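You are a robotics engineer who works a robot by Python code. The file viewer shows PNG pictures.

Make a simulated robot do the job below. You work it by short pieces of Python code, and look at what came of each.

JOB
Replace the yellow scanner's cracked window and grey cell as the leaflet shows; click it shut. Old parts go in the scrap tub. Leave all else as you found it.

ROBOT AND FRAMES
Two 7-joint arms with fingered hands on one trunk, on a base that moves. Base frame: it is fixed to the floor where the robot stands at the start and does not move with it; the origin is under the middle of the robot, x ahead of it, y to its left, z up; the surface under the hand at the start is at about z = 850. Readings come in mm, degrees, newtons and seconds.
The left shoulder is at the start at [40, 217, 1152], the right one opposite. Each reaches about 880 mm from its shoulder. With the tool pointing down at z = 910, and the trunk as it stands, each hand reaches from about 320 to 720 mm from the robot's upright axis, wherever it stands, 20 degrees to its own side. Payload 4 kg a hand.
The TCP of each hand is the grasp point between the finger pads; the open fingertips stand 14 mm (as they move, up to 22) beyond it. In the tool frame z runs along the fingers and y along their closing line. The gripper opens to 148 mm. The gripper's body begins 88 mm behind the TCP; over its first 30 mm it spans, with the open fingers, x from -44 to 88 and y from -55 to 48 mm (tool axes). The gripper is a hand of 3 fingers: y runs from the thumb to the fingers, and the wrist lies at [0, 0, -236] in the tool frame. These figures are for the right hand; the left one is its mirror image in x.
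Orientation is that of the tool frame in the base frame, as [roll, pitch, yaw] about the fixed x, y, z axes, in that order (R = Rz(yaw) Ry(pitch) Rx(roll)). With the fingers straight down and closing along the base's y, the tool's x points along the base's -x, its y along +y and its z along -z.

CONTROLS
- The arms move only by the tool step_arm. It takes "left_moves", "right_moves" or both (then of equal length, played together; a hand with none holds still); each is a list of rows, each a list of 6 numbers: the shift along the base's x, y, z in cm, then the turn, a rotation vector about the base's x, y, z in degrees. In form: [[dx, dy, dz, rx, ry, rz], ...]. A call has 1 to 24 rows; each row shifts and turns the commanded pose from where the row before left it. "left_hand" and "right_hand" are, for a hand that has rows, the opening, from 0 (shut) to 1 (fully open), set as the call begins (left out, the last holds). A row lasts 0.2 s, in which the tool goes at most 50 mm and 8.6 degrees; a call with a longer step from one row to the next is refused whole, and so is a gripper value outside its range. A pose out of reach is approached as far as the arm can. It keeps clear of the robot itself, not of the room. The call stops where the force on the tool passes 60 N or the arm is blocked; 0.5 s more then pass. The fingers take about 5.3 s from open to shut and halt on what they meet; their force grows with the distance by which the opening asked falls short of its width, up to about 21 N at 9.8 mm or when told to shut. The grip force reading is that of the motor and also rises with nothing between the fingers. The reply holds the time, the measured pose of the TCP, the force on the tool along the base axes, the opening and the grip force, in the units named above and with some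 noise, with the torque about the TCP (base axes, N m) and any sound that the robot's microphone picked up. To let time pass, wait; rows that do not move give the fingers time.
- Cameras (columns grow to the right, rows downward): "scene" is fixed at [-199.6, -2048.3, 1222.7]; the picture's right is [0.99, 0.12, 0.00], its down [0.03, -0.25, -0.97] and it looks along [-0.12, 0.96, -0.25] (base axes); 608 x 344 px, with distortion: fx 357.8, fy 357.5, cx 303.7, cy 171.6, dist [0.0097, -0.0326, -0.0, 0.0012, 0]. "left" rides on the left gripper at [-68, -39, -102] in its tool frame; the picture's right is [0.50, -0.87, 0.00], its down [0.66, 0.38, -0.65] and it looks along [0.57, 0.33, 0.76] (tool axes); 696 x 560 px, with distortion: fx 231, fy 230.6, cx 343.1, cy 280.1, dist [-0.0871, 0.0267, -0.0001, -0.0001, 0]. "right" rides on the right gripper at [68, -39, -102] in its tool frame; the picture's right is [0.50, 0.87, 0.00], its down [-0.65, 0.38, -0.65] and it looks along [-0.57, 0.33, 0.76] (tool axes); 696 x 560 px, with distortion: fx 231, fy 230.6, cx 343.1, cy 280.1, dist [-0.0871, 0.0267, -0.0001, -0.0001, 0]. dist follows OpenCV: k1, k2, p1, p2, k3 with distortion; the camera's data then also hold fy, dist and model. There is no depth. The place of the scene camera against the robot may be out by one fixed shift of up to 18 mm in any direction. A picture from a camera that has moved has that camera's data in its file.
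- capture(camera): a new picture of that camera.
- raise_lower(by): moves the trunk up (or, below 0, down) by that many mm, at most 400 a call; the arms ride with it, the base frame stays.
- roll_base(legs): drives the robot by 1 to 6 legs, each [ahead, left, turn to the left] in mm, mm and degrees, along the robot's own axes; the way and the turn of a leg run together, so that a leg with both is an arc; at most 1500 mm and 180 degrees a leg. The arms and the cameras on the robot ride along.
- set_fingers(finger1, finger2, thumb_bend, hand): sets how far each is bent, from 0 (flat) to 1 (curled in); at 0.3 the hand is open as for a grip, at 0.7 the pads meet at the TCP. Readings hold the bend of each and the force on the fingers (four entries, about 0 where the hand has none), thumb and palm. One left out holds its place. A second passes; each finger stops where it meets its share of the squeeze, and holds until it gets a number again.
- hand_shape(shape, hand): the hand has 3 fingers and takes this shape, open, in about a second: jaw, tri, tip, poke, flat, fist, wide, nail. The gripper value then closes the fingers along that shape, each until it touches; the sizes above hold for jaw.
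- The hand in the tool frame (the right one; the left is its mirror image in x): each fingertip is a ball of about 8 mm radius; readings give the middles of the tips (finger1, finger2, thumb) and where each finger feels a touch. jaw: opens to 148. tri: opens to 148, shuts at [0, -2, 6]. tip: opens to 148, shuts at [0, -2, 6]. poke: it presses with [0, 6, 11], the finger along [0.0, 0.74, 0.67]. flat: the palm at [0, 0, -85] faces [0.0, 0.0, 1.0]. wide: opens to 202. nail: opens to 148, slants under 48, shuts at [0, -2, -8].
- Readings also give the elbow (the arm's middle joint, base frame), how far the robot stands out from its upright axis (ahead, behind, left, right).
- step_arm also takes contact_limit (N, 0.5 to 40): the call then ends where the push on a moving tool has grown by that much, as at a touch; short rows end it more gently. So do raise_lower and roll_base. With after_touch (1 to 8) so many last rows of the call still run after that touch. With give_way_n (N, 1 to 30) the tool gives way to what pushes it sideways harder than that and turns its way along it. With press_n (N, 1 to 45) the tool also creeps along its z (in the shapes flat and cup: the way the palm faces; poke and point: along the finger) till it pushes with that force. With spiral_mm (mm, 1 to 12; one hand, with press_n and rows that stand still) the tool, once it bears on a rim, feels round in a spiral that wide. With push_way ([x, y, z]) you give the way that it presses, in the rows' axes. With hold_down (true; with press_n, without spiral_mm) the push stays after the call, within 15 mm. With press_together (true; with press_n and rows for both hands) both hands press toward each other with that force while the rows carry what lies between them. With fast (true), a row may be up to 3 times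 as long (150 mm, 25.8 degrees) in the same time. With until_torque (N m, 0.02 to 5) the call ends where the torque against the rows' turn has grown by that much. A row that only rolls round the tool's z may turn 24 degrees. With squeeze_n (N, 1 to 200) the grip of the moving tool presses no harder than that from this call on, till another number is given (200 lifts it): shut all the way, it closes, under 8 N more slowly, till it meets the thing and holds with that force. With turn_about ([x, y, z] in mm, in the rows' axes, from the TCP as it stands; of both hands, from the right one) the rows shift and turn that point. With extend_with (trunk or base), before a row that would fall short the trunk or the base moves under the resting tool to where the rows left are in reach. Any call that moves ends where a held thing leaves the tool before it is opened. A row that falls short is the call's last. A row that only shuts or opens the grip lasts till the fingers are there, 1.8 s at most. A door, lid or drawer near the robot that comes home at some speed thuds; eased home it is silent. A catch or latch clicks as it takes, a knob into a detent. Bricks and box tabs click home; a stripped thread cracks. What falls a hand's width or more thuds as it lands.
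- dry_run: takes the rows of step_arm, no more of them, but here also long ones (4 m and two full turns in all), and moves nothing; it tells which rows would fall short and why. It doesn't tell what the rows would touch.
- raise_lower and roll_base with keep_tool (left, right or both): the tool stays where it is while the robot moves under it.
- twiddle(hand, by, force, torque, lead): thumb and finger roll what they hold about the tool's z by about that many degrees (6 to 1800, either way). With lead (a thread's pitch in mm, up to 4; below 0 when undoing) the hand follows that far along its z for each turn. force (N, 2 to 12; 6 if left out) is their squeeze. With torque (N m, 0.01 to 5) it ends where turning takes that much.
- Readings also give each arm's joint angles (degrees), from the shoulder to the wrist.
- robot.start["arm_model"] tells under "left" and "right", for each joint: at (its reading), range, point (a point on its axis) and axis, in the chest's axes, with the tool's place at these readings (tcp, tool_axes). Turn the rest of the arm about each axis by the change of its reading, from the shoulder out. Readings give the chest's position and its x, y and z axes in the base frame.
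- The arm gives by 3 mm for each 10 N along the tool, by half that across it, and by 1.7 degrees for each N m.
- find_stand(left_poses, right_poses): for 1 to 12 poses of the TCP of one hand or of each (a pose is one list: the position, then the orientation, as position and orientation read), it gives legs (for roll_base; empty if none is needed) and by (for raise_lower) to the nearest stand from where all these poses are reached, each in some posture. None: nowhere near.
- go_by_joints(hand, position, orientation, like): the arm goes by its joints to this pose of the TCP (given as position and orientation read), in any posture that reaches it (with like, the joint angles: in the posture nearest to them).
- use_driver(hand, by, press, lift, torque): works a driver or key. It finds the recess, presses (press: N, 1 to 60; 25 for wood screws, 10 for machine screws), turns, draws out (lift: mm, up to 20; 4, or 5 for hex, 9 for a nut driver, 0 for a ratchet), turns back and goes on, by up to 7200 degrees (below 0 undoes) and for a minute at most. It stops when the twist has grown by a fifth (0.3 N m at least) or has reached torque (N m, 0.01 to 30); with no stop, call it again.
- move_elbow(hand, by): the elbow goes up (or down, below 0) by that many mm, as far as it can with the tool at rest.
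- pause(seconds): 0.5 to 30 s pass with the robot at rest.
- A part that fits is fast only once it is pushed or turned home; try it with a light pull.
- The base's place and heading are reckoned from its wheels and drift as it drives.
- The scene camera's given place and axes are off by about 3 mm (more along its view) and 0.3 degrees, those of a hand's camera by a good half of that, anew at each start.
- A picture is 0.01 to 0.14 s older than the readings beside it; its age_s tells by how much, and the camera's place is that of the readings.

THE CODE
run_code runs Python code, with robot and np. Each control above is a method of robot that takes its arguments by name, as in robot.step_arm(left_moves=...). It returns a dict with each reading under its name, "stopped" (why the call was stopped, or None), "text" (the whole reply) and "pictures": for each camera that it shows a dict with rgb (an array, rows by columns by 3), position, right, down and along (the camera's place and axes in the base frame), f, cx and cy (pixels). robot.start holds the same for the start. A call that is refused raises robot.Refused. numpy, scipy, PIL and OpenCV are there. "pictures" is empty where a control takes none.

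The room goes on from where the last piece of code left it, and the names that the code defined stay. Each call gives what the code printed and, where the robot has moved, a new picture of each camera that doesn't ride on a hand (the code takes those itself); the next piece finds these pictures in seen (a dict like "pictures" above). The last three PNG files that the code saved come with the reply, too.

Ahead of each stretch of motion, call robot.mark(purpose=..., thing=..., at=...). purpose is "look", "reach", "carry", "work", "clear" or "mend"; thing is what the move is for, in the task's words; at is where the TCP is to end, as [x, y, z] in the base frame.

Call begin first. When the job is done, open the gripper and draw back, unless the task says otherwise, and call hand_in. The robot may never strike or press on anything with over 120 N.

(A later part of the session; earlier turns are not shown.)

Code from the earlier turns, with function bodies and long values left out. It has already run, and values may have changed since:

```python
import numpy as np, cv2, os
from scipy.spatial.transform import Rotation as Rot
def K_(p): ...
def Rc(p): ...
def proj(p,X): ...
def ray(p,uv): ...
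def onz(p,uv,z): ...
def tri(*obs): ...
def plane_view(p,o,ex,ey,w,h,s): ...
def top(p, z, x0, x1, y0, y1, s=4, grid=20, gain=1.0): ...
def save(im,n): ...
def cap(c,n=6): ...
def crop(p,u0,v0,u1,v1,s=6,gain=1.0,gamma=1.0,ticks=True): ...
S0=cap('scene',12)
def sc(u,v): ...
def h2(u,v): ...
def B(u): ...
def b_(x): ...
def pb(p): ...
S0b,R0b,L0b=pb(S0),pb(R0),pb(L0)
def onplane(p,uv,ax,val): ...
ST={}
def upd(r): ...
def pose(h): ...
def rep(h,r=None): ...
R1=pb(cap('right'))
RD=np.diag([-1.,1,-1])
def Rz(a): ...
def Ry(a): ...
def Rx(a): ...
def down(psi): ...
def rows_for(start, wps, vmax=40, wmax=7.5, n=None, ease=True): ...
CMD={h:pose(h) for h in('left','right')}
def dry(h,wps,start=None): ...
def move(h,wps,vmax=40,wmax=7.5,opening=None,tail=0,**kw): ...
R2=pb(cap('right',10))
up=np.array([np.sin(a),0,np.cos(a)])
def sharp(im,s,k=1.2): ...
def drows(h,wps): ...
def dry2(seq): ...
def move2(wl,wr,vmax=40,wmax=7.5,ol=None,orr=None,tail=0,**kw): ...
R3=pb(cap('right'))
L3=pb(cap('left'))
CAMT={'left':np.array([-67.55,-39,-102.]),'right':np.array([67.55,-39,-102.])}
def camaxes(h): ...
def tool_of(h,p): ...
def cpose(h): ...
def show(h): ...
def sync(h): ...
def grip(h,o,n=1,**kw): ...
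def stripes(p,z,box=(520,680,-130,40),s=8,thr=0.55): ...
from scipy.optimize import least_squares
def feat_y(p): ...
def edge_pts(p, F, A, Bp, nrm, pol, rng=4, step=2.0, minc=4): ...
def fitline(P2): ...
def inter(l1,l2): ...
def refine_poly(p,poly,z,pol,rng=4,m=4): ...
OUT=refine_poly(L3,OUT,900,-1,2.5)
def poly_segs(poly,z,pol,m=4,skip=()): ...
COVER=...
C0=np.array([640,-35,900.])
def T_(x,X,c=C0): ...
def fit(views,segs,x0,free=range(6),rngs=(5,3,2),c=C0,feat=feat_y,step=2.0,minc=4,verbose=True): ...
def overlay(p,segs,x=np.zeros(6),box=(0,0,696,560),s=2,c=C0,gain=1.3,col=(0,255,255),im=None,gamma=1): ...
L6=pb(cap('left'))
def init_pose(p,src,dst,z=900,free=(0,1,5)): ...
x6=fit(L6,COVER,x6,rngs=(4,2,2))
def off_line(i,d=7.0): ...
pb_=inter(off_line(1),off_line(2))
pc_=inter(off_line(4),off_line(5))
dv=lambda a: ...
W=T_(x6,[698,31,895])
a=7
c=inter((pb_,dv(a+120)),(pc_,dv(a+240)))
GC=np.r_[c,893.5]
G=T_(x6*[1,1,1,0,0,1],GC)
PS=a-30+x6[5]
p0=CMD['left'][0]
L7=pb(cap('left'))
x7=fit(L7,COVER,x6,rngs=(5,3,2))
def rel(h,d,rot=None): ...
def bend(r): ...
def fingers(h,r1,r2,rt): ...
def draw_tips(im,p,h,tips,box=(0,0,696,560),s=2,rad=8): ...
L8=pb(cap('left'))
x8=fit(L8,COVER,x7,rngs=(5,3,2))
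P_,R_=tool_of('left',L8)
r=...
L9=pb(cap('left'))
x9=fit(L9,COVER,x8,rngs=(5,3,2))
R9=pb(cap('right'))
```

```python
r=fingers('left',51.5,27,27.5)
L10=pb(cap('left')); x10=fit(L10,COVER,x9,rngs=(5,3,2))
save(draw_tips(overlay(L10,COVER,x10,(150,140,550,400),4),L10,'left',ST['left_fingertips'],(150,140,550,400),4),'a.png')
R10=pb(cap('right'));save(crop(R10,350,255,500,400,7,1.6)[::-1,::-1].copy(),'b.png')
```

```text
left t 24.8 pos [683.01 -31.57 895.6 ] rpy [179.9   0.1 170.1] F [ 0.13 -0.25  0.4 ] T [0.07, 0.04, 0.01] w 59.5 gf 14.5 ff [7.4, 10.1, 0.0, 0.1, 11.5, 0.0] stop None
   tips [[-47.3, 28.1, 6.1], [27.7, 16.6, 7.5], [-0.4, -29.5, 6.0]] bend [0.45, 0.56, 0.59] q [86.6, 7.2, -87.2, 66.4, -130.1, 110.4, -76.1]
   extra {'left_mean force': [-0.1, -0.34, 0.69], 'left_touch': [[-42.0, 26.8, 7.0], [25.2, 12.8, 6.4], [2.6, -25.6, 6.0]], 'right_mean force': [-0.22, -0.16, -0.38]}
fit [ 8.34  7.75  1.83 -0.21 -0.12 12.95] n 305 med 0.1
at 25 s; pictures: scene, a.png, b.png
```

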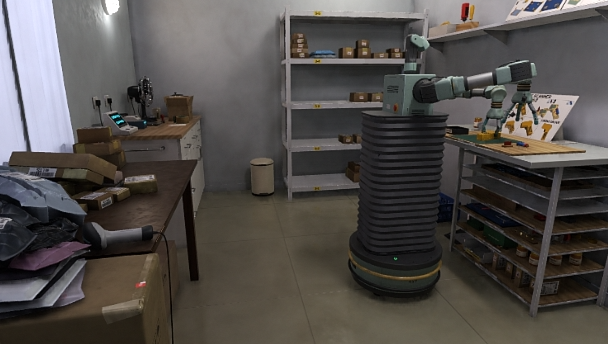

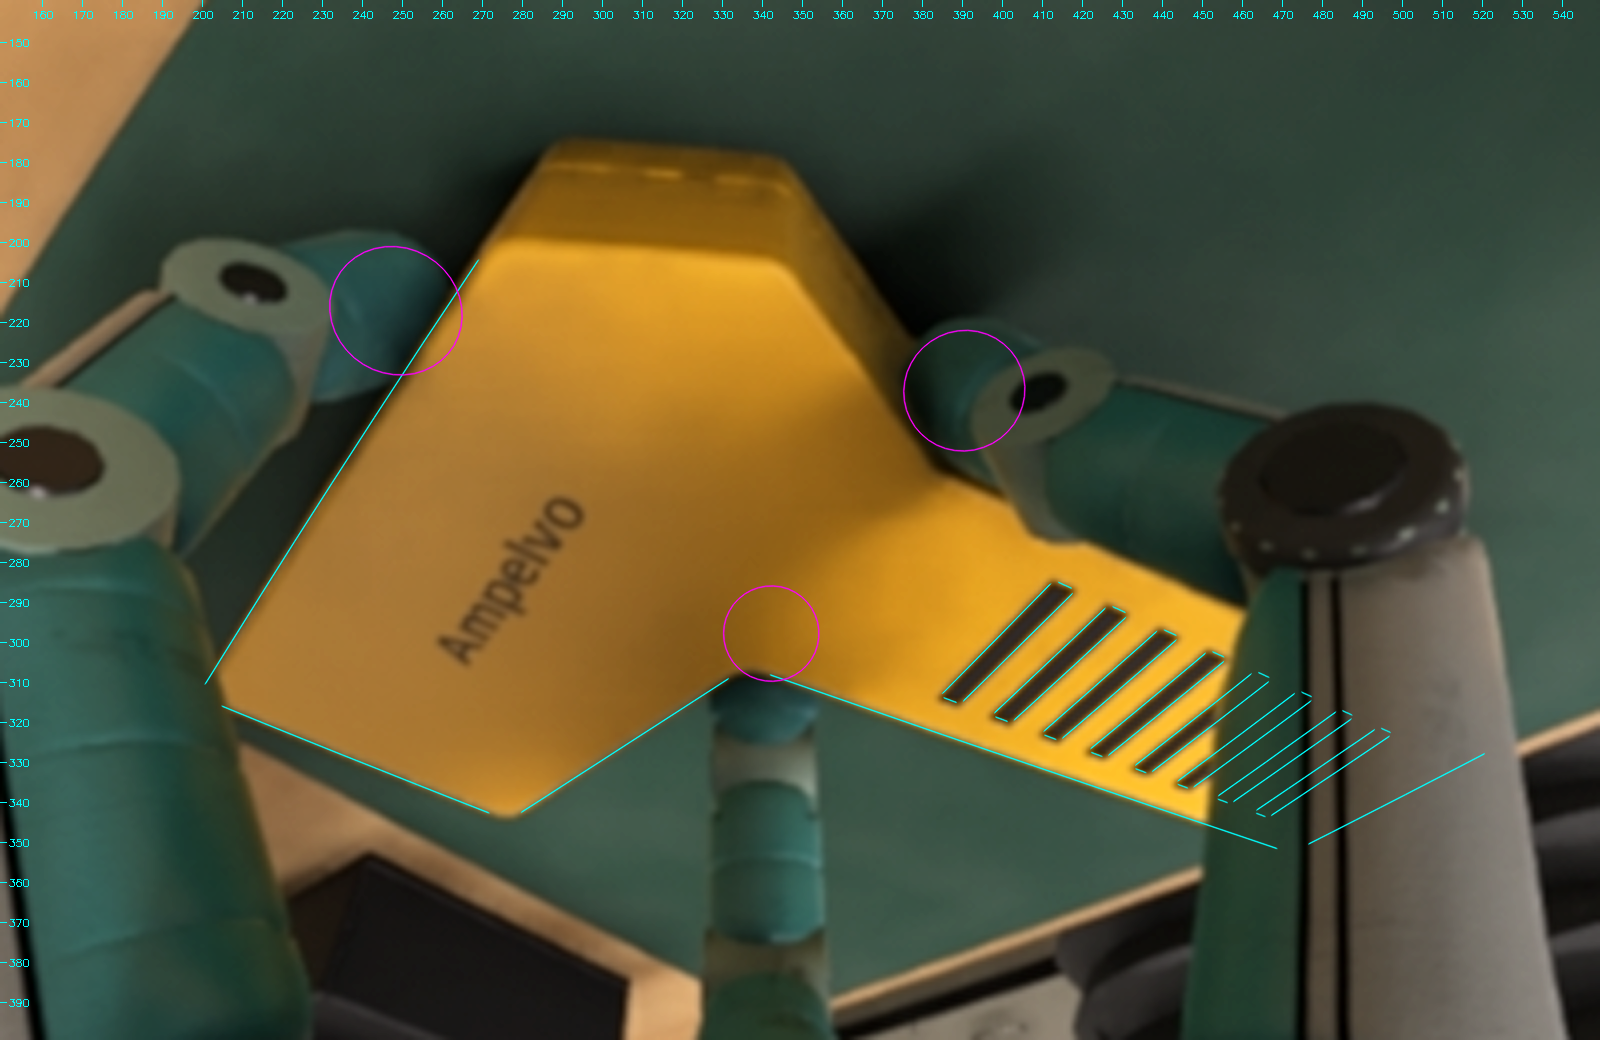

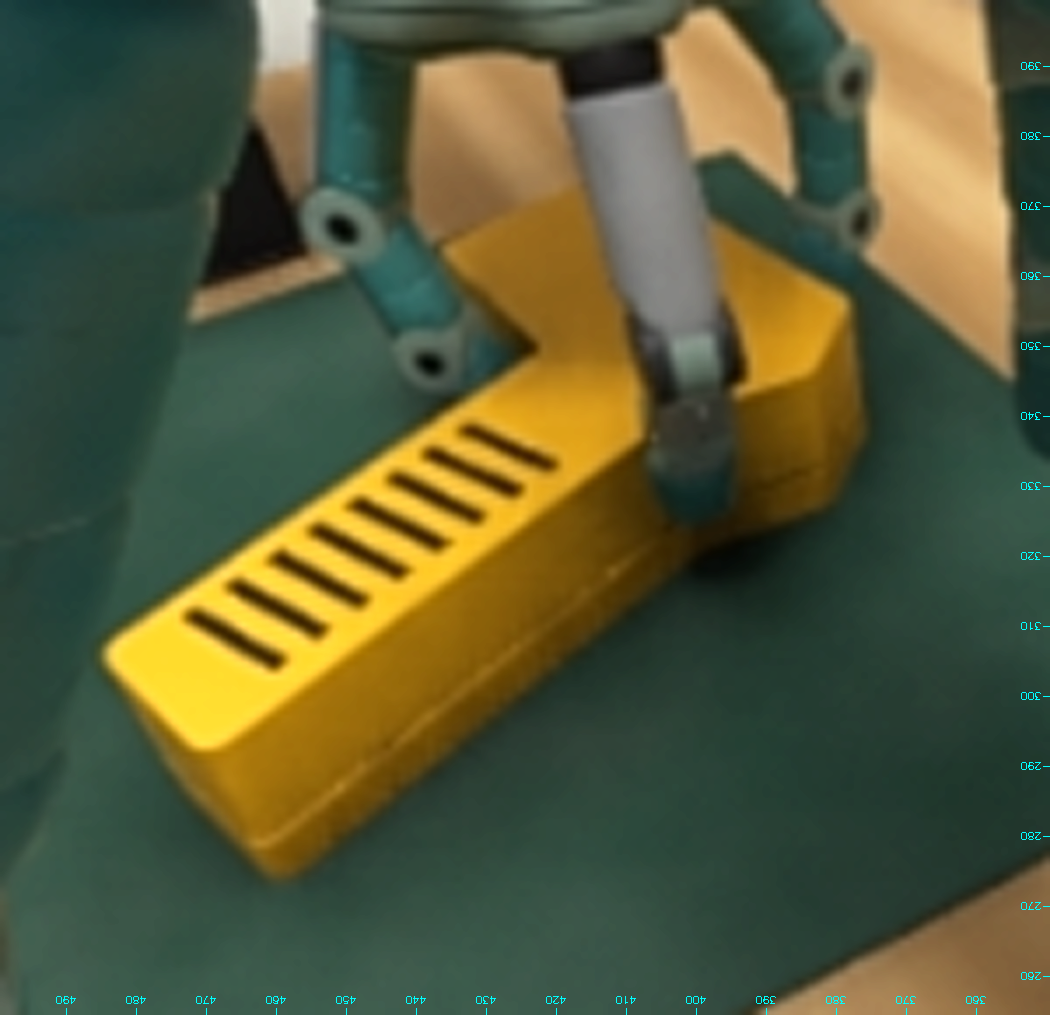

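```python
SEAT_CMD=CMD['left']
robot.mark(purpose='work',thing="yellow scanner's cover",at=B(CMD['left'][0]+[0,0,12]).tolist())
r=move('left',[rel('left',[0,0,12])],vmax=4,tail=3)
L11=pb(cap('left')); x11=fit(L11,COVER,x10+[0,0,12,0,0,0],rngs=(5,3,2))
save(overlay(L11,COVER,x11,(150,120,550,400),4),'a.png')
R11=pb(cap('right'));save(crop(R11,350,255,500,400,7,1.6)[::-1,::-1].copy(),'b.png')
```

```text
left t 26.5 pos [684.31 -31.76 903.8 ] rpy [-179.6    0.   170.1] F [-0.16  0.15 -2.1 ] T [0.06, -0.05, 0.01] w 59.0 gf 14.7 ff [7.8, 9.9, 0.1, 0.0, 11.6, 0.0] stop None
   tips [[-47.5, 28.7, 5.8], [28.2, 17.6, 6.7], [-0.1, -27.8, 6.5]] bend [0.45, 0.56, 0.59] q [87.6, 7.3, -87.0, 66.4, -129.4, 110.9, -76.6]
   extra {'left_mean force': [0.12, 0.06, -1.54], 'left_touch': [[-42.7, 27.1, 5.0], [24.8, 14.3, 7.3], [1.7, -24.5, 5.5]], 'right_mean force': [0.35, 0.37, 0.19], "left joints allow a turn about the tool's z of": [100.0, -260.0]}
fit [10.63  0.7  18.62  0.16 -3.3  10.27] n 199 med 0.17
at 27 s; pictures: scene, a.png, b.png
```

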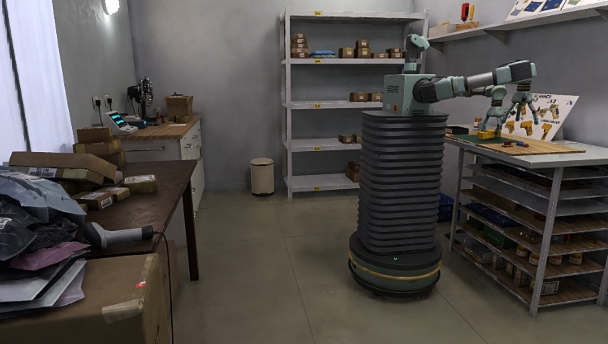

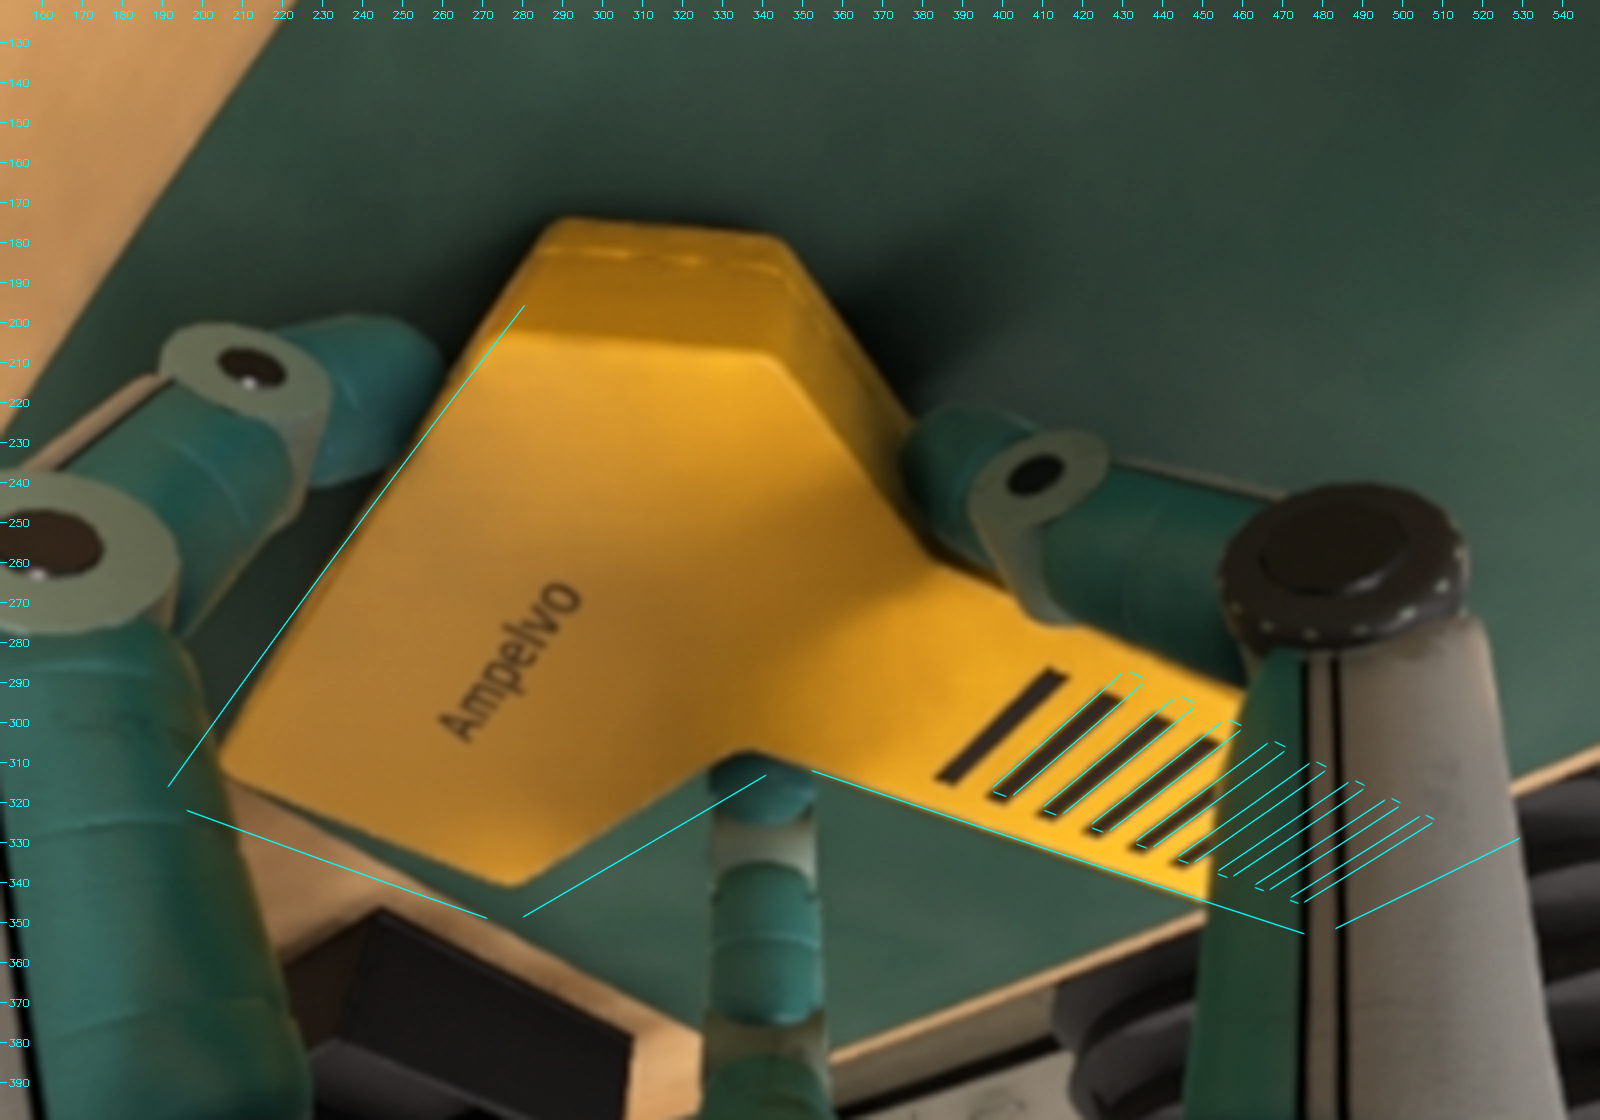

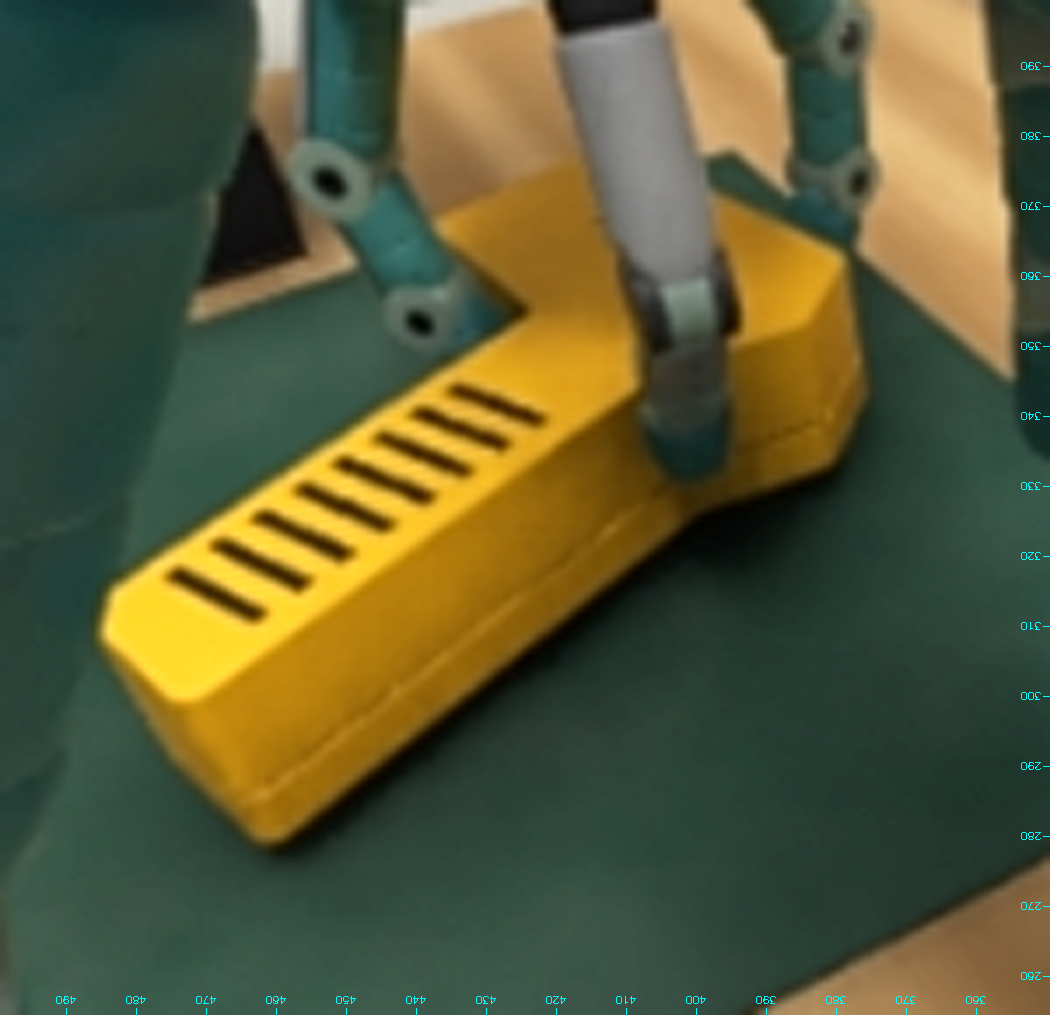

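```python
x11=fit(L11,COVER,x10+[1,0,8,-2,0,0],rngs=(4,3,2,2)); show('left')
def gam(im,g): return (255*(im/255.)**g).astype(np.uint8)
save(np.hstack([gam(top(p,z,590,690,-50,30,6,20,1.5),.6) for p,z in((L3,900),(R1,900),(R0b,900))]),'a.png')
a_=np.radians(25)
im=plane_view(R2,np.array([897,200,852])+up*140,[0,-1,0],-up,400,135,4.2)
save(sharp(np.clip(im*1.7,0,255).astype(np.uint8),5),'b.png')
S11=pb(cap('scene',10))
save(np.vstack([crop(S0,450,115,530,150,14,1.3),crop(S11,450,115,530,150,14,1.3)]),'c.png')
```

```text
fit [ 9.44 10.04  9.64 -2.99 -0.47 13.29] n 312 med 0.11
left cam-derived [683.69, -29.18, 904.07] lean/yaw [-9.88, -0.0, -0.38] cmd [681.67 -30.41 905.24]
at 27 s; pictures: a.png, b.png, c.png
```

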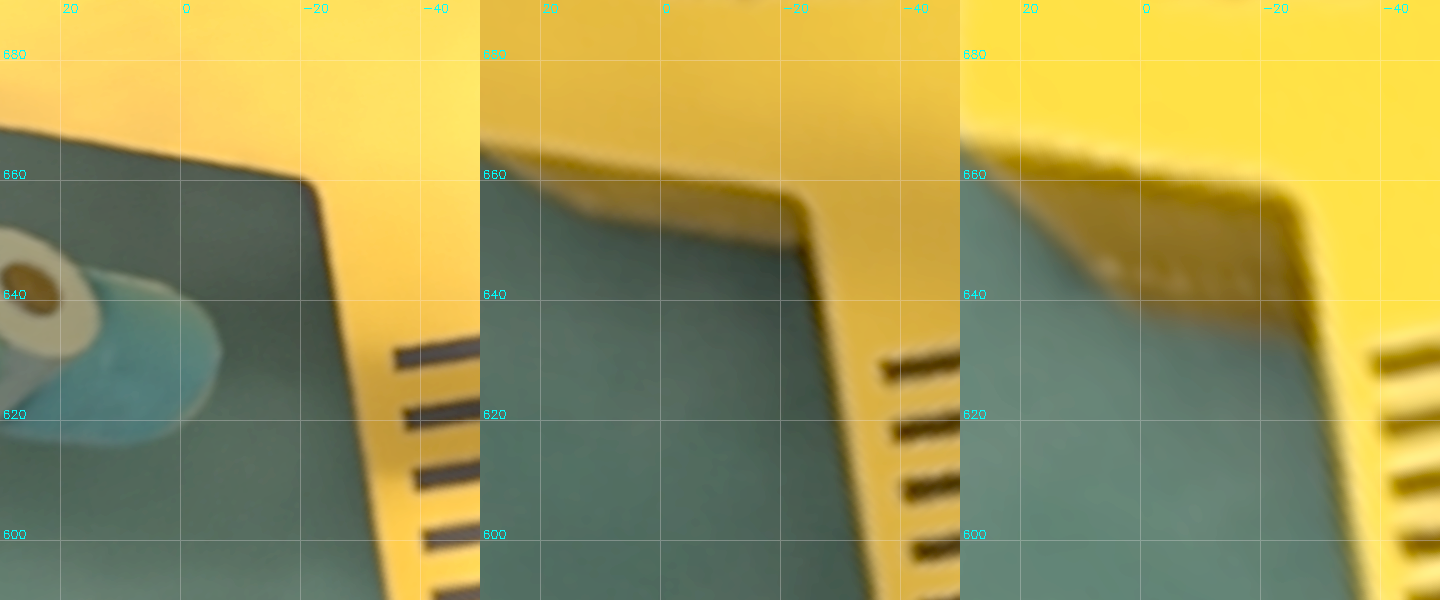

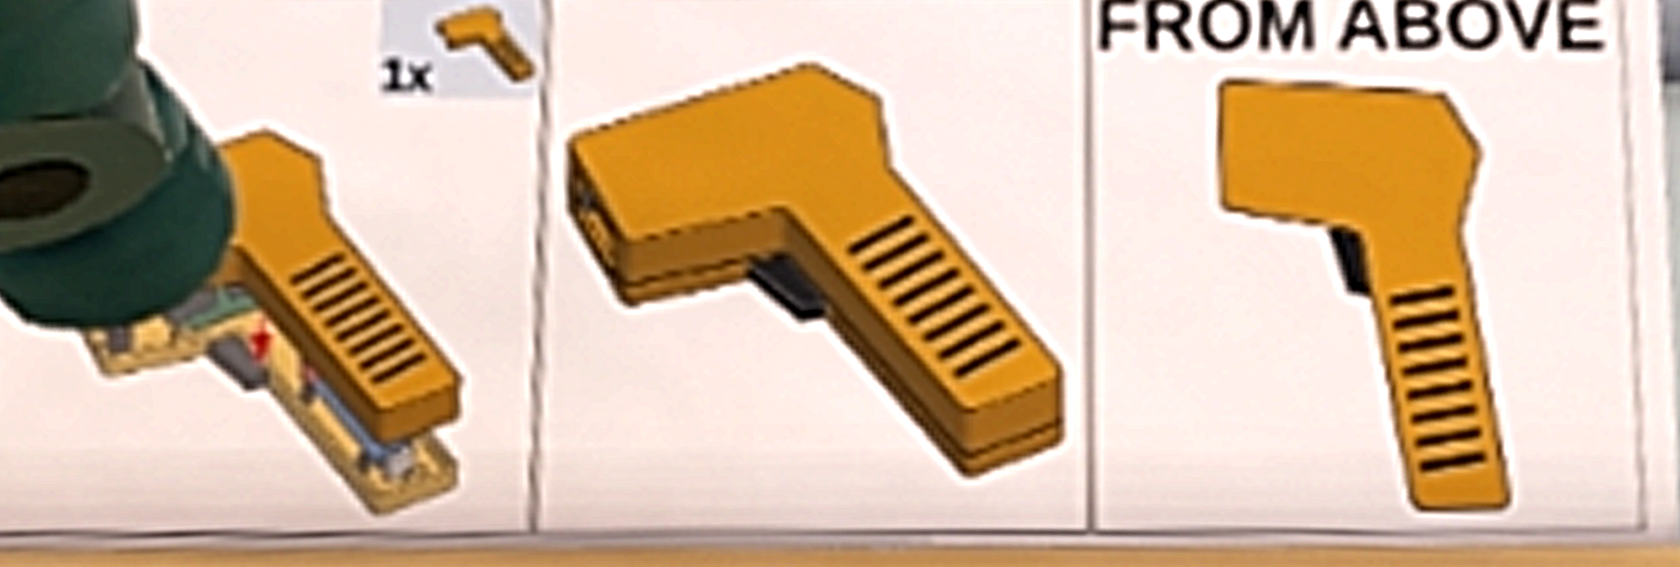

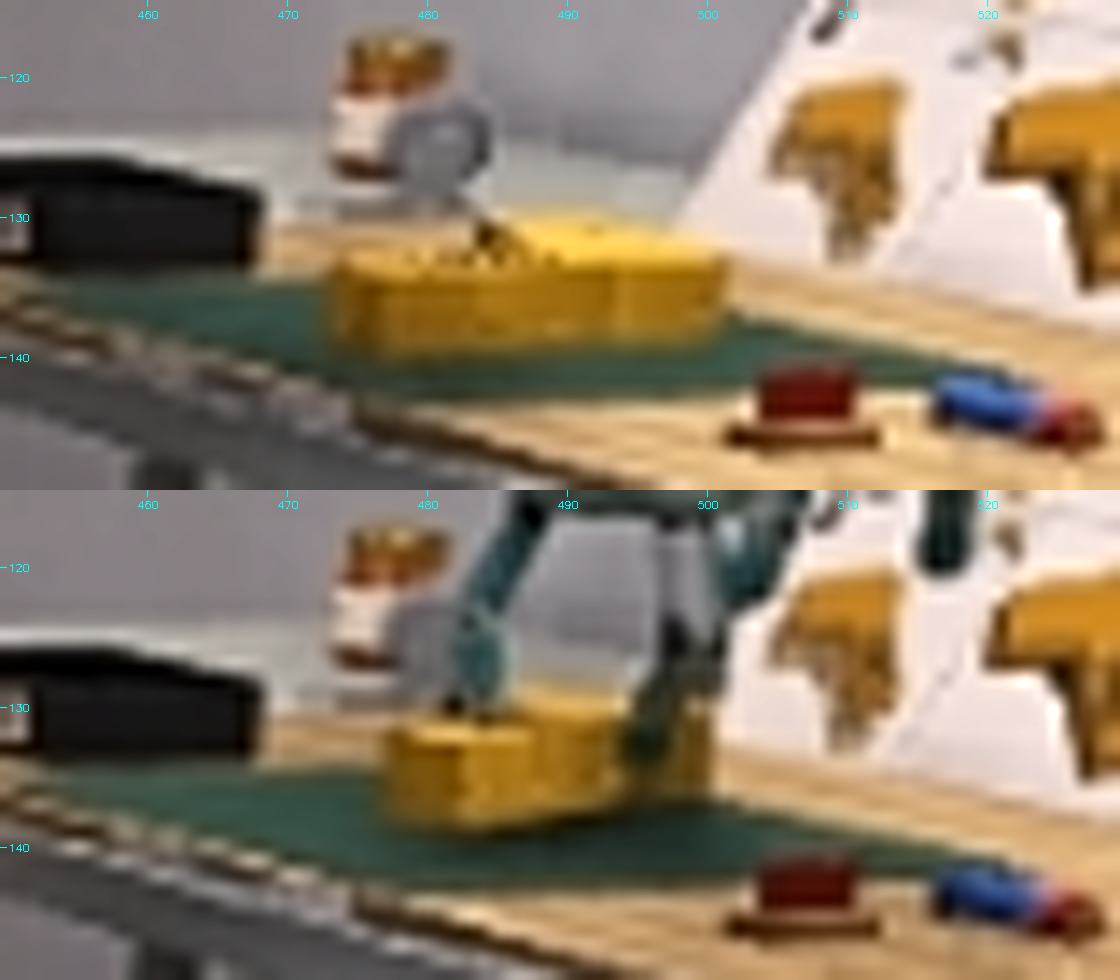

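```python
def in_tool(h,p):
    q=dict(p); A=camaxes(h); q['position']=CAMT[h].copy(); q['right'],q['down'],q['along']=A; return q
TL=in_tool('left',L3); TR=in_tool('right',R3)
def joint(uv,hw):
    er=np.array([-np.cos(np.pi/6),.5,0]); n=np.array([-.5,-np.cos(np.pi/6),0])
    d=ray(TL,uv); t=(hw-TL['position']@n)/(d@n); X=TL['position']+t*d; return np.array([X@er,X[2]])
for r_,k,dj in[(82,h2(318,508),h2(353,391)),(63.2,h2(305,509),h2(397,407)),(51,h2(338,507),h2(447,423)),(55,(150+42/4,140+461/4),(150+253/4,140+283/4))]:
    print(r_,joint(k,10),joint(dj,9))
def feat_mat(p):
    f=p['rgb'].astype(np.float32); return f[...,0]
MAT=np.array([[774,128],[492,128],[492,-175],[774,-175.]])
def mat_lines(p,z=862):
    F=feat_mat(p); out=[]
    for i,(A,Bp,n,pol) in enumerate(poly_segs(MAT,z,1,6)):
        e=edge_pts(p,F,A,Bp,n,1,5,2.0,12)
        pts=[]
        for t,uv,nn in e:
            a=np.round(uv+4*nn).astype(int);b=np.round(uv-4*nn).astype(int)
            if min(*a,*b)<0 or max(a[0],b[0])>695 or max(a[1],b[1])>559: continue
            ca=p['rgb'][a[1],a[0]].astype(int);cb=p['rgb'][b[1],b[0]].astype(int)
            if ca[0]>ca[2]+25 and ca[2]>.33*ca[0] and cb[1]>cb[0] and cb[0]>.5*cb[1] and cb[1]>cb[2]+2: pts.append(onz(p,uv,z)[:2])
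        if len(pts)>12:
            c,d=fitline(pts); ax=i%2
            ref=(633,-23)[ax]; out.append((round(c[1-ax]+(ref-c[ax])*d[1-ax]/d[ax],1),round(np.degrees(np.arctan(d[1-ax]/d[ax]))*(1-2*ax),2),len(pts)))
        else: out.append(None)
    return out
for nm in 'R1 R3 R11 L1 L3 L4 L7 L8 L10 L11'.split():
    p=globals()[nm]; print(nm,p['position'],[None if o_ is None else tuple(float(z) for z in o_) for o_ in mat_lines(p)])
```

```text
82 [ 67.35 -48.91] [ 79.53 -16.48]
63.2 [ 68.5  -49.98] [ 71.71 -15.28]
51 [ 65.46 -47.29] [ 62.55 -13.09]
55 [ 66.61 -49.27] [ 65.39 -15.86]
R1 [ 556.55 -155.51 1191.5 ] [(126.7, 0.09, 96.0), (490.9, 0.28, 145.0), (-176.3, 0.21, 135.0), (773.3, 0.16, 145.0)]
R3 [ 583.74 -347.03 1101.7 ] [None, None, (-176.5, -0.02, 128.0), (776.3, 0.02, 116.0)]
R11 [ 584.02 -346.81 1101.7 ] [(130.0, 0.19, 16.0), None, (-176.5, -0.0, 128.0), (776.3, -0.0, 87.0)]
L1 [ 590.67  155.5  1126.7 ] [(124.8, 0.38, 55.0), (492.7, -0.02, 104.0), None, None]
L3 [ 673.09  -74.97 1048.6 ] [(128.2, 0.04, 85.0), (492.9, -0.18, 131.0), (-176.5, -0.07, 72.0), None]
L4 [674.18 -72.79 995.1 ] [(129.6, 0.03, 45.0), (490.7, 0.04, 80.0), (-175.8, 0.09, 54.0), None]
L7 [ 743.71  -76.58 1027.  ] [(127.5, 0.04, 103.0), (493.5, -0.34, 84.0), (-175.3, -0.23, 102.0), (775.4, -0.13, 87.0)]
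L8 [742.54 -80.73 997.4 ] [(129.5, 0.04, 88.0), (491.1, -0.41, 58.0), (-176.8, 0.07, 76.0), (775.9, -0.3, 36.0)]
L10 [742.26 -80.64 997.6 ] [(130.3, -0.03, 81.0), (489.0, -0.34, 71.0), (-176.9, 0.25, 70.0), (775.7, -0.05, 86.0)]
L11 [ 743.53  -78.52 1006.4 ] [(128.8, 0.04, 65.0), (493.1, -0.34, 81.0), (-174.5, 0.01, 100.0), (775.7, -0.02, 86.0)]
at 27 s; pictures: none, as the robot has not moved
```

```python
def H(p,R):
    M=np.eye(4);M[:3,:3]=R;M[:3,3]=p;return M
def unH(M): return M[:3,3].copy(),M[:3,:3].copy()
def Hx(x,c=C0):
    R=Rot.from_euler('xyz',x[3:],degrees=True).as_matrix(); return H(c+x[:3]-R@c,R)
inv=np.linalg.inv
def ap(M,X): return np.asarray(X,float)@M[:3,:3].T+M[:3,3]
ZB=863.3
Pb=np.array([542,-64,ZB]); Rs=Ry(-4.0)
Ts=H(Pb+[0,0,0.9]-Rs@Pb,Rs)
Hl=H(*tool_of('left',L11)); Hl_t=Ts@inv(Hx(x11))@Hl
def cmd_for(h,Hnow,Hgoal):
    return (CMD[h][0]+Hgoal[:3,3]-Hnow[:3,3], Hgoal[:3,:3]@Hnow[:3,:3].T@CMD[h][1])
LT=cmd_for('left',Hl,Hl_t); print(LT[0])
def hand_pts(h,M,rs):
    s=1 if h=='right' else -1; out=[]
    for nm,e,r_ in zip(('f1','f2','th'),([s*.866,.5,0],[-s*.866,.5,0],[0,-1,0]),rs):
        e=np.array(e); J=[(np.interp(r_,[8,51,82],[8,51,82]),6,8),(np.interp(r_,[8,51,82],[29,62.5,79.5]),np.interp(r_,[8,51,82],[-7,-13,-16]),10),(np.interp(r_,[8,51,82],[48,66,68]),np.interp(r_,[8,51,82],[-38,-47,-49]),12),(32,-88,13)]
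        for a,b in zip(J[:-1],J[1:]):
            for t in np.linspace(0,1,5):
                q=np.array(a)*(1-t)+np.array(b)*t; out.append((nm,ap(M,e*q[0]+[0,0,q[1]]),q[2]))
    for z in(-110,-140,-170): out.append(('palm',ap(M,[0,0,z]),46))
    out.append(('wrist',ap(M,[0,0,-236]),62)); out.append(('cam',ap(M,CAMT[h]*[1.1,1.1,1.08]),24))
    return out
def clear(a,b):
    d=sorted([(round(float(np.linalg.norm(p-q)-r1-r2),1),n,m) for n,p,r1 in a for m,q,r2 in b]); seen_=[];o_=[]
    for x in d:
        if x[1:] not in seen_: seen_.append(x[1:]);o_.append(x)
    return o_[:4]
def pinch_pose(uc,th):
    R=Rz(9.3)@Ry(-th)@RD; cc=np.array([uc,-55.4+(uc-597)*.163,ZB+6.0])
    return H(cc-R@np.array([0,-23.4,6]),R)
for uc,th in((597,20),(592,20),(597,23),(602,23)):
    Hr=Ts@pinch_pose(uc,th)
    print(uc,th,clear(hand_pts('left',Hl_t,(55,33,28)),hand_pts('right',Hr,(18,18,59))),ap(Hr,[[7,4,6],[-7,4,6],[0,-51,6]])[:,2])
Hr=Ts@pinch_pose(596,21)
PRE=(Hr[:3,3]-Hr[:3,2]*50,Hr[:3,:3])
dry2([(LT,([530,-220,980],Ry(-12)@down(15))),(None,PRE),(None,unH(Hr)),((LT[0]+[0,0,25],LT[1]),None)])
```

```text
[667.87 -47.89 904.62]
597 20 [(0.5, 'f2', 'f2'), (30.6, 'palm', 'palm'), (38.2, 'f2', 'palm'), (40.2, 'th', 'th')] [870.87 876.55 874.33]
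592 20 [(5.4, 'f2', 'f2'), (35.4, 'palm', 'palm'), (43.2, 'f2', 'palm'), (45.1, 'th', 'th')] [870.52 876.21 873.98]
597 23 [(3.3, 'f2', 'f2'), (36.4, 'palm', 'palm'), (41.1, 'th', 'th'), (43.4, 'f2', 'palm')] [870.54 876.89 874.33]
602 23 [(-1.6, 'f2', 'f2'), (31.6, 'palm', 'palm'), (36.3, 'th', 'th'), (38.4, 'f2', 'palm')] [870.89 877.23 874.68]
every row is in reach
left fingertips at the last pose, as now bent (base frame): [[704.0, 174.0, 928.0], [629.0, 172.0, 923.0], [652.0, 123.0, 922.0]]
right fingertips at the last pose, as now bent (base frame): [[500.0, 152.0, 843.0], [615.0, 210.0, 903.0], [612.0, 71.0, 875.0]]
at 27 s; pictures: scene
```

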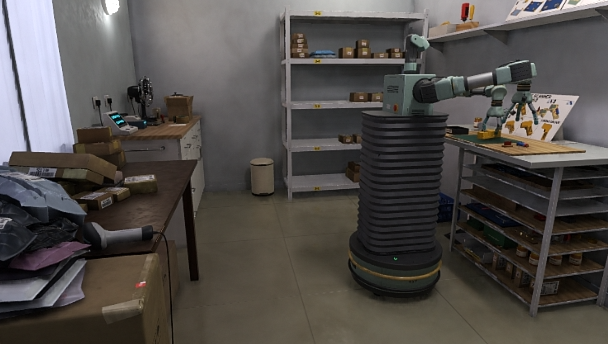

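```python
Rs=Ry(-5.0); Ts=H(Pb+[0,0,1.2]-Rs@Pb,Rs)
Hl_t=Ts@inv(Hx(x11))@Hl; LT=cmd_for('left',Hl,Hl_t)
PIN=pinch_pose(592,21); Hr=Ts@PIN
print(clear(hand_pts('left',Hl_t,(55,33,28)),hand_pts('right',Hr,(18,18,59))),ap(Hr,[[7,4,6],[-7,4,6],[0,-51,6]])[:,2])
PRE=(Hr[:3,3]-Hr[:3,2]*55+Hr[:3,1]*5,Hr[:3,:3])
robot.mark(purpose='reach',thing="yellow scanner's lower shell",at=B(PRE[0]).tolist())
r=fingers('right',9,9,64)
r=move2([LT],[([545,-190,975],Ry(-16)@down(15)),(PRE[0]+[-10,-25,18],Rz(9.3)@Ry(-25)@RD),PRE],vmax=30)
L12=pb(cap('left'));R12=pb(cap('right'))
def xH(M,c=C0): return np.r_[ap(M,c)-c,Rot.from_matrix(M[:3,:3]).as_euler('xyz',degrees=True)]
x12=fit(L12,COVER,xH(H(*tool_of('left',L12))@inv(Hl)@Hx(x11)),rngs=(3,2,2)); print(xH(Ts))
save(overlay(L12,COVER,x12),'a.png')
save(draw_tips(overlay(R12,COVER,x12),R12,'right',ST['right_fingertips'])[::-1,::-1].copy(),'b.png')
```

```text
[(6.3, 'f2', 'f2'), (37.3, 'palm', 'palm'), (44.9, 'f2', 'palm'), (45.4, 'th', 'th')] [871.39 877.51 875.22]
right t 27.9 pos [ 627.43 -281.44  999.8 ] rpy [-180.     0.1 -154.9] F [ 0.83 -0.36  0.5 ] T [0.0, 0.01, -0.04] w 65.8 gf 0.0 ff [0.0, 0.0, 0.1, 0.0, 0.1, 0.1] stop None
   tips [[21.1, 12.3, 9.1], [-21.0, 11.6, 9.0], [0.4, -66.1, 5.9]] bend [0.6, 0.6, 0.41] q [108.4, 41.6, -102.8, 93.5, -111.0, 107.5, 80.6]
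   extra {'left_mean force': [0.0, -0.11, -1.4], 'left_touch': [[-41.9, 27.2, 6.4], [24.1, 14.5, 7.6], [2.2, -24.4, 5.5]], 'right_mean force': [-0.04, -0.01, -0.11]}
left t 31.5 pos [670.81 -46.87 907.7 ] rpy [176.    3.2 156.7] F [-0.3  -0.64 -0.9 ] T [0.01, -0.09, -0.01] w 59.0 gf 14.6 ff [7.9, 9.9, 0.0, 0.1, 11.7, 0.0] stop None
   tips [[-47.5, 28.7, 5.8], [28.2, 17.6, 6.7], [-0.1, -27.8, 6.5]] bend [0.45, 0.56, 0.59] q [89.5, 6.1, -90.3, 73.0, -130.9, 109.4, -81.0]
   extra {'left_touch': [[-42.0, 27.2, 5.4], [24.9, 13.7, 6.5], [1.5, -23.8, 5.8]], "left joints allow a turn about the tool's z of": [100.0, -270.0], "right joints allow a turn about the tool's z of": [30.0, -360.0]}
right t 31.5 pos [560.61 -27.3  929.3 ] rpy [-179.1   25.7 -170.4] F [-0.05  0.54  0.  ] T [0.02, -0.01, 0.01] w 56.7 gf 0.0 ff [0.0, 0.1, 0.1, 0.0, 0.0, 0.0] stop None
   tips [[8.8, 4.2, 6.1], [-8.8, 5.2, 5.7], [0.4, -66.1, 5.9]] bend [0.69, 0.69, 0.41] q [95.4, 14.0, -97.5, 121.3, -147.5, 105.0, 156.5]
   extra {'left_touch': [[-42.0, 27.2, 5.4], [24.9, 13.7, 6.5], [1.5, -23.8, 5.8]], "left joints allow a turn about the tool's z of": [100.0, -270.0], "right joints allow a turn about the tool's z of": [30.0, -360.0]}
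fit [-3.1  -0.12 11.53 -0.08 -4.85 -0.14] n 307 med 0.1
[-3.57  0.    9.6   0.   -5.    0.  ]
at 31 s; pictures: scene, a.png, b.png
```

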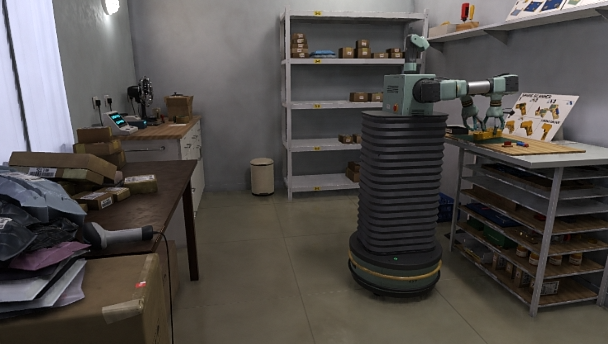

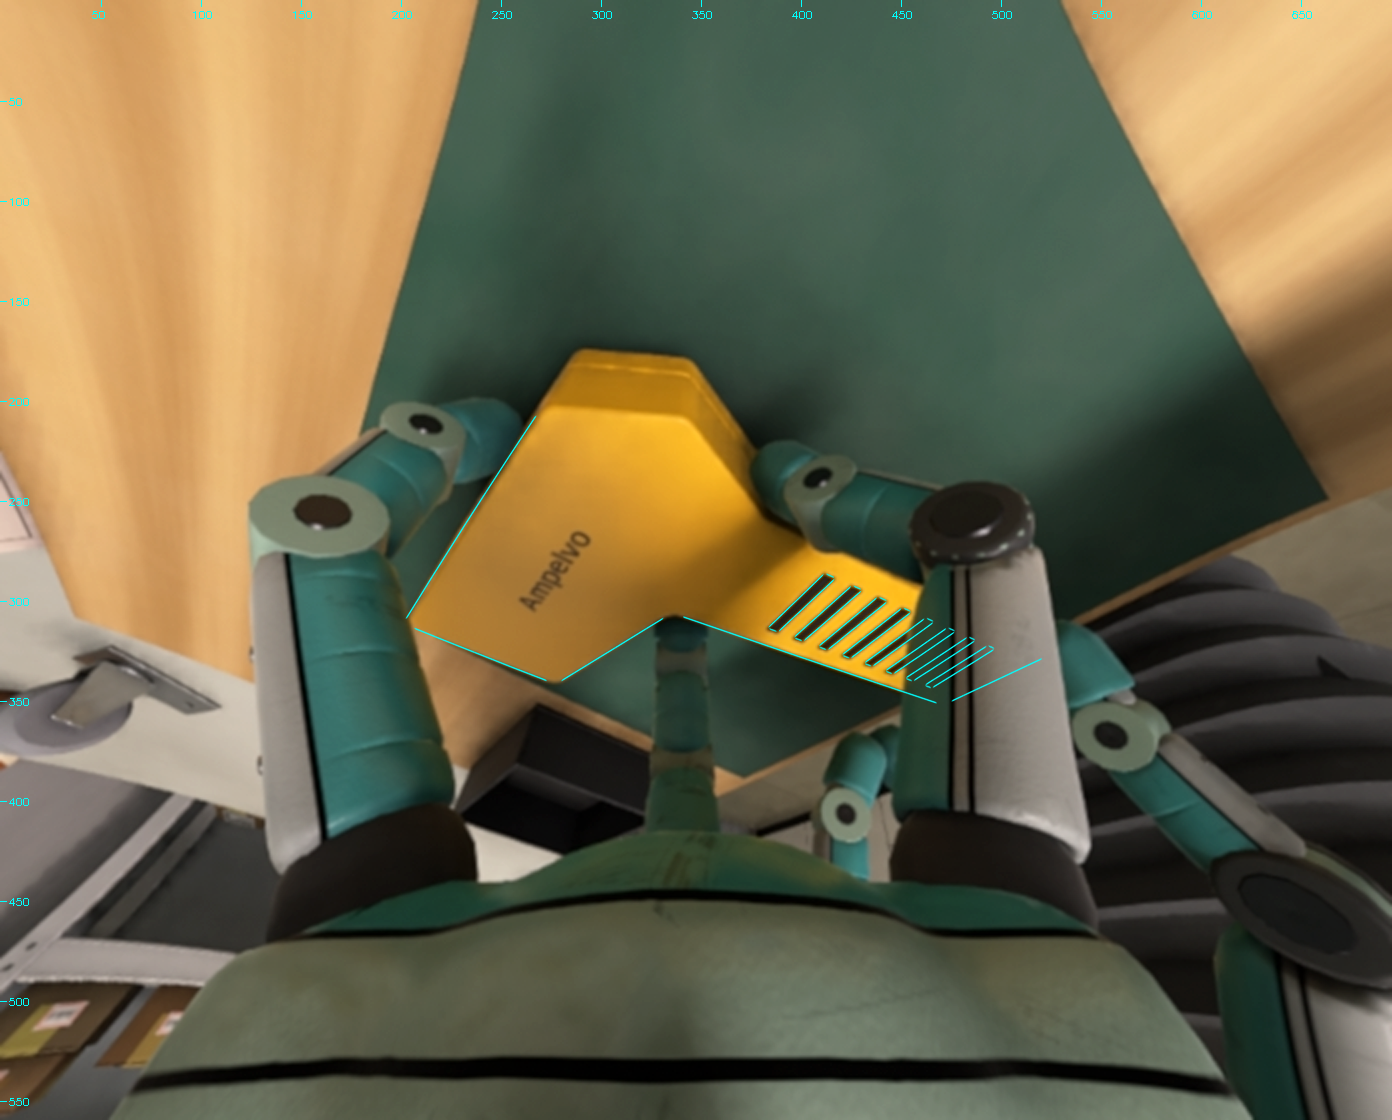

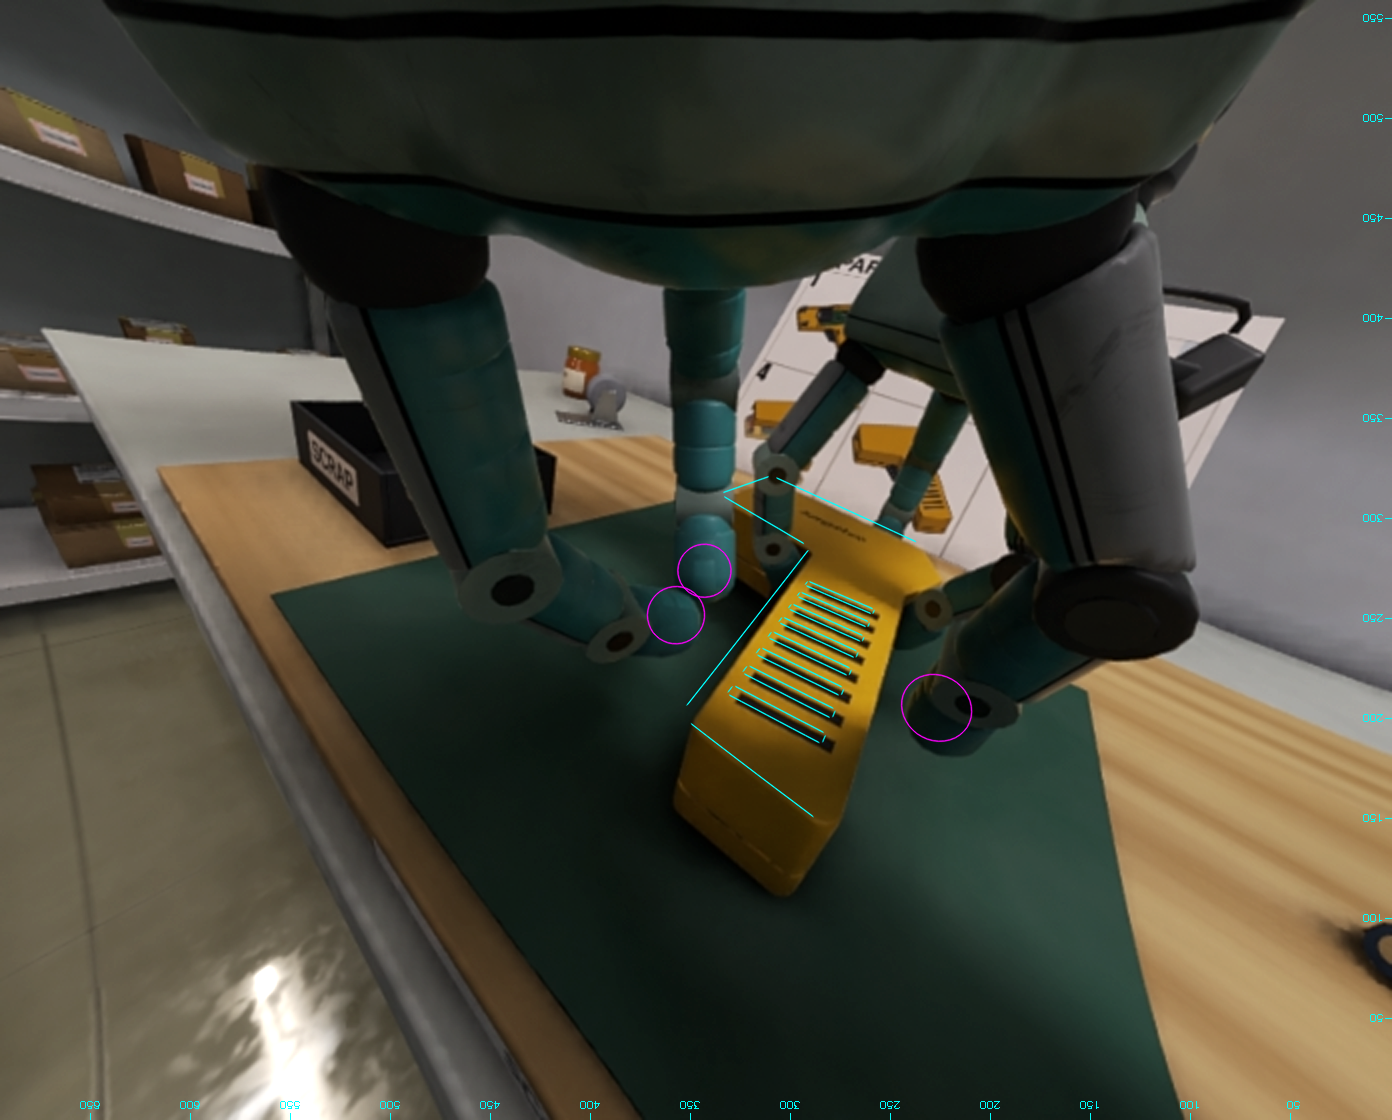

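```python
MAT0=np.array([[774.3,127],[494.3,127],[494.3,-173],[774.3,-173.]]); CM=np.array([634.3,-23,ZB])
def mat_fit(p,free=(0,1,2),verbose=True):
    F=feat_mat(p); x=np.zeros(6); free=list(free)
    for rng in(6,3):
        X=[];U=[];N=[];cnt=[]
        for A,Bp,n,pol in poly_segs(MAT0,ZB,1,6):
            if (p['position']-A)@n>0: A=A-[0,0,2];Bp=Bp-[0,0,2]
            k=0
            for t,uv,nn in edge_pts(p,F,T_(x,A,CM),T_(x,Bp,CM),n,1,rng,2.0,8):
                a=np.round(uv+4*nn).astype(int);b=np.round(uv-4*nn).astype(int)
                if min(*a,*b)<0 or max(a[0],b[0])>695 or max(a[1],b[1])>559: continue
                ca=p['rgb'][a[1],a[0]].astype(int);cb=p['rgb'][b[1],b[0]].astype(int)
                if ca[0]>ca[2]+20 and ca[2]>.33*ca[0] and cb[1]>cb[0] and cb[0]>.5*cb[1] and cb[1]>cb[2]+2:
                    X.append(A+(Bp-A)*t);U.append(uv);N.append(nn);k+=1
            cnt.append(k)
        X,U,N=map(np.array,(X,U,N))
        def res(y):
            z=x.copy();z[free]=y; return np.r_[((proj(p,T_(z,X,CM))-U)*N).sum(1),.1*z]
        s=least_squares(res,x[free],loss='cauchy',f_scale=.7); x[free]=s.x
    if verbose: print('mat',x,cnt,round(np.median(abs(s.fun)),2))
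    return x
xr12=fit(R12,COVER,x12+[0,-1.5,-1.5,0,0,0],rngs=(3,3,2,2))
for nm,p,x in(('L7',L7,x7),('L10',L10,x10),('L12',L12,x12),('R12',R12,xr12)):
    m=mat_fit(p,range(6)); print(nm,'cover rel mat',xH(inv(Hx(m,CM))@Hx(x)))
    m=mat_fit(p); print(nm,'cover rel mat',xH(inv(Hx(m,CM))@Hx(x)))
sides=poly_segs(OUT,900,0,3)+poly_segs(OUT,874.7,0,3)[1:5]+poly_segs(OUT,ZB,0,3)[1:5]
bx=(200,100,400,330)
save(np.hstack([overlay(R12,sides,xr12,bx,4,gain=2,gamma=.8),crop(R12,*bx,4,2,.8)])[::-1,::-1].copy(),'a.png')
Hrn=H(*tool_of('right',R12)); print('tips in model',ap(inv(Hx(xr12))@Hrn,ST['right_fingertips']))
tl=ap(inv(H(*tool_of('left',L12)))@Hx(x12)@inv(Hx(xr12))@Hrn,ST['right_fingertips'])
bx=(390,290,600,440);save(draw_tips(crop(L12,*bx,6,1.5),L12,'left',tl,bx,6),'b.png')
```

```text
fit [-2.89 -2.48  9.89 -0.21 -4.55  0.49] n 331 med 0.19
mat [ 0.69 -1.35  0.25 -0.04 -0.2  -0.14] [102, 84, 100, 89] 0.07
L7 cover rel mat [ 8.29  7.47  0.02 -0.44 -0.37 12.76]
mat [ 0.83 -1.43  0.08  0.    0.    0.  ] [102, 88, 100, 88] 0.22
L7 cover rel mat [ 8.01  7.54  0.24 -0.52 -0.55 12.62]
mat [ 0.66 -1.58  2.08 -0.12 -0.02  0.05] [81, 86, 96, 95] 0.09
L10 cover rel mat [ 7.69  9.25 -0.26 -0.09 -0.13 12.9 ]
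mat [ 0.68 -1.87  2.01  0.    0.    0.  ] [81, 84, 96, 95] 0.15
L10 cover rel mat [ 7.67  9.62 -0.18 -0.21 -0.12 12.95]
mat [ 1.1  -2.07  1.21 -0.13  0.14  0.02] [47, 88, 87, 68] 0.07
L12 cover rel mat [-4.32  1.85 10.3   0.04 -4.99 -0.18]
mat [ 0.89 -2.2   1.38  0.    0.    0.  ] [48, 86, 86, 67] 0.18
L12 cover rel mat [-3.98  2.09 10.15 -0.08 -4.85 -0.14]
mat [-2.22 -3.45 -0.25 -0.14  0.06  0.25] [92, 101, 97, 1] 0.05
R12 cover rel mat [-0.77  0.83 10.12 -0.07 -4.61  0.23]
mat [-2.28 -3.83 -0.44  0.    0.    0.  ] [90, 100, 96, 2] 0.24
R12 cover rel mat [-0.61  1.35 10.33 -0.21 -4.55  0.49]
tips in model [[557.58 -22.61 915.56]
 [573.48 -19.11 922.33]
 [576.11 -90.87 918.79]]
at 31 s; pictures: a.png, b.png
```

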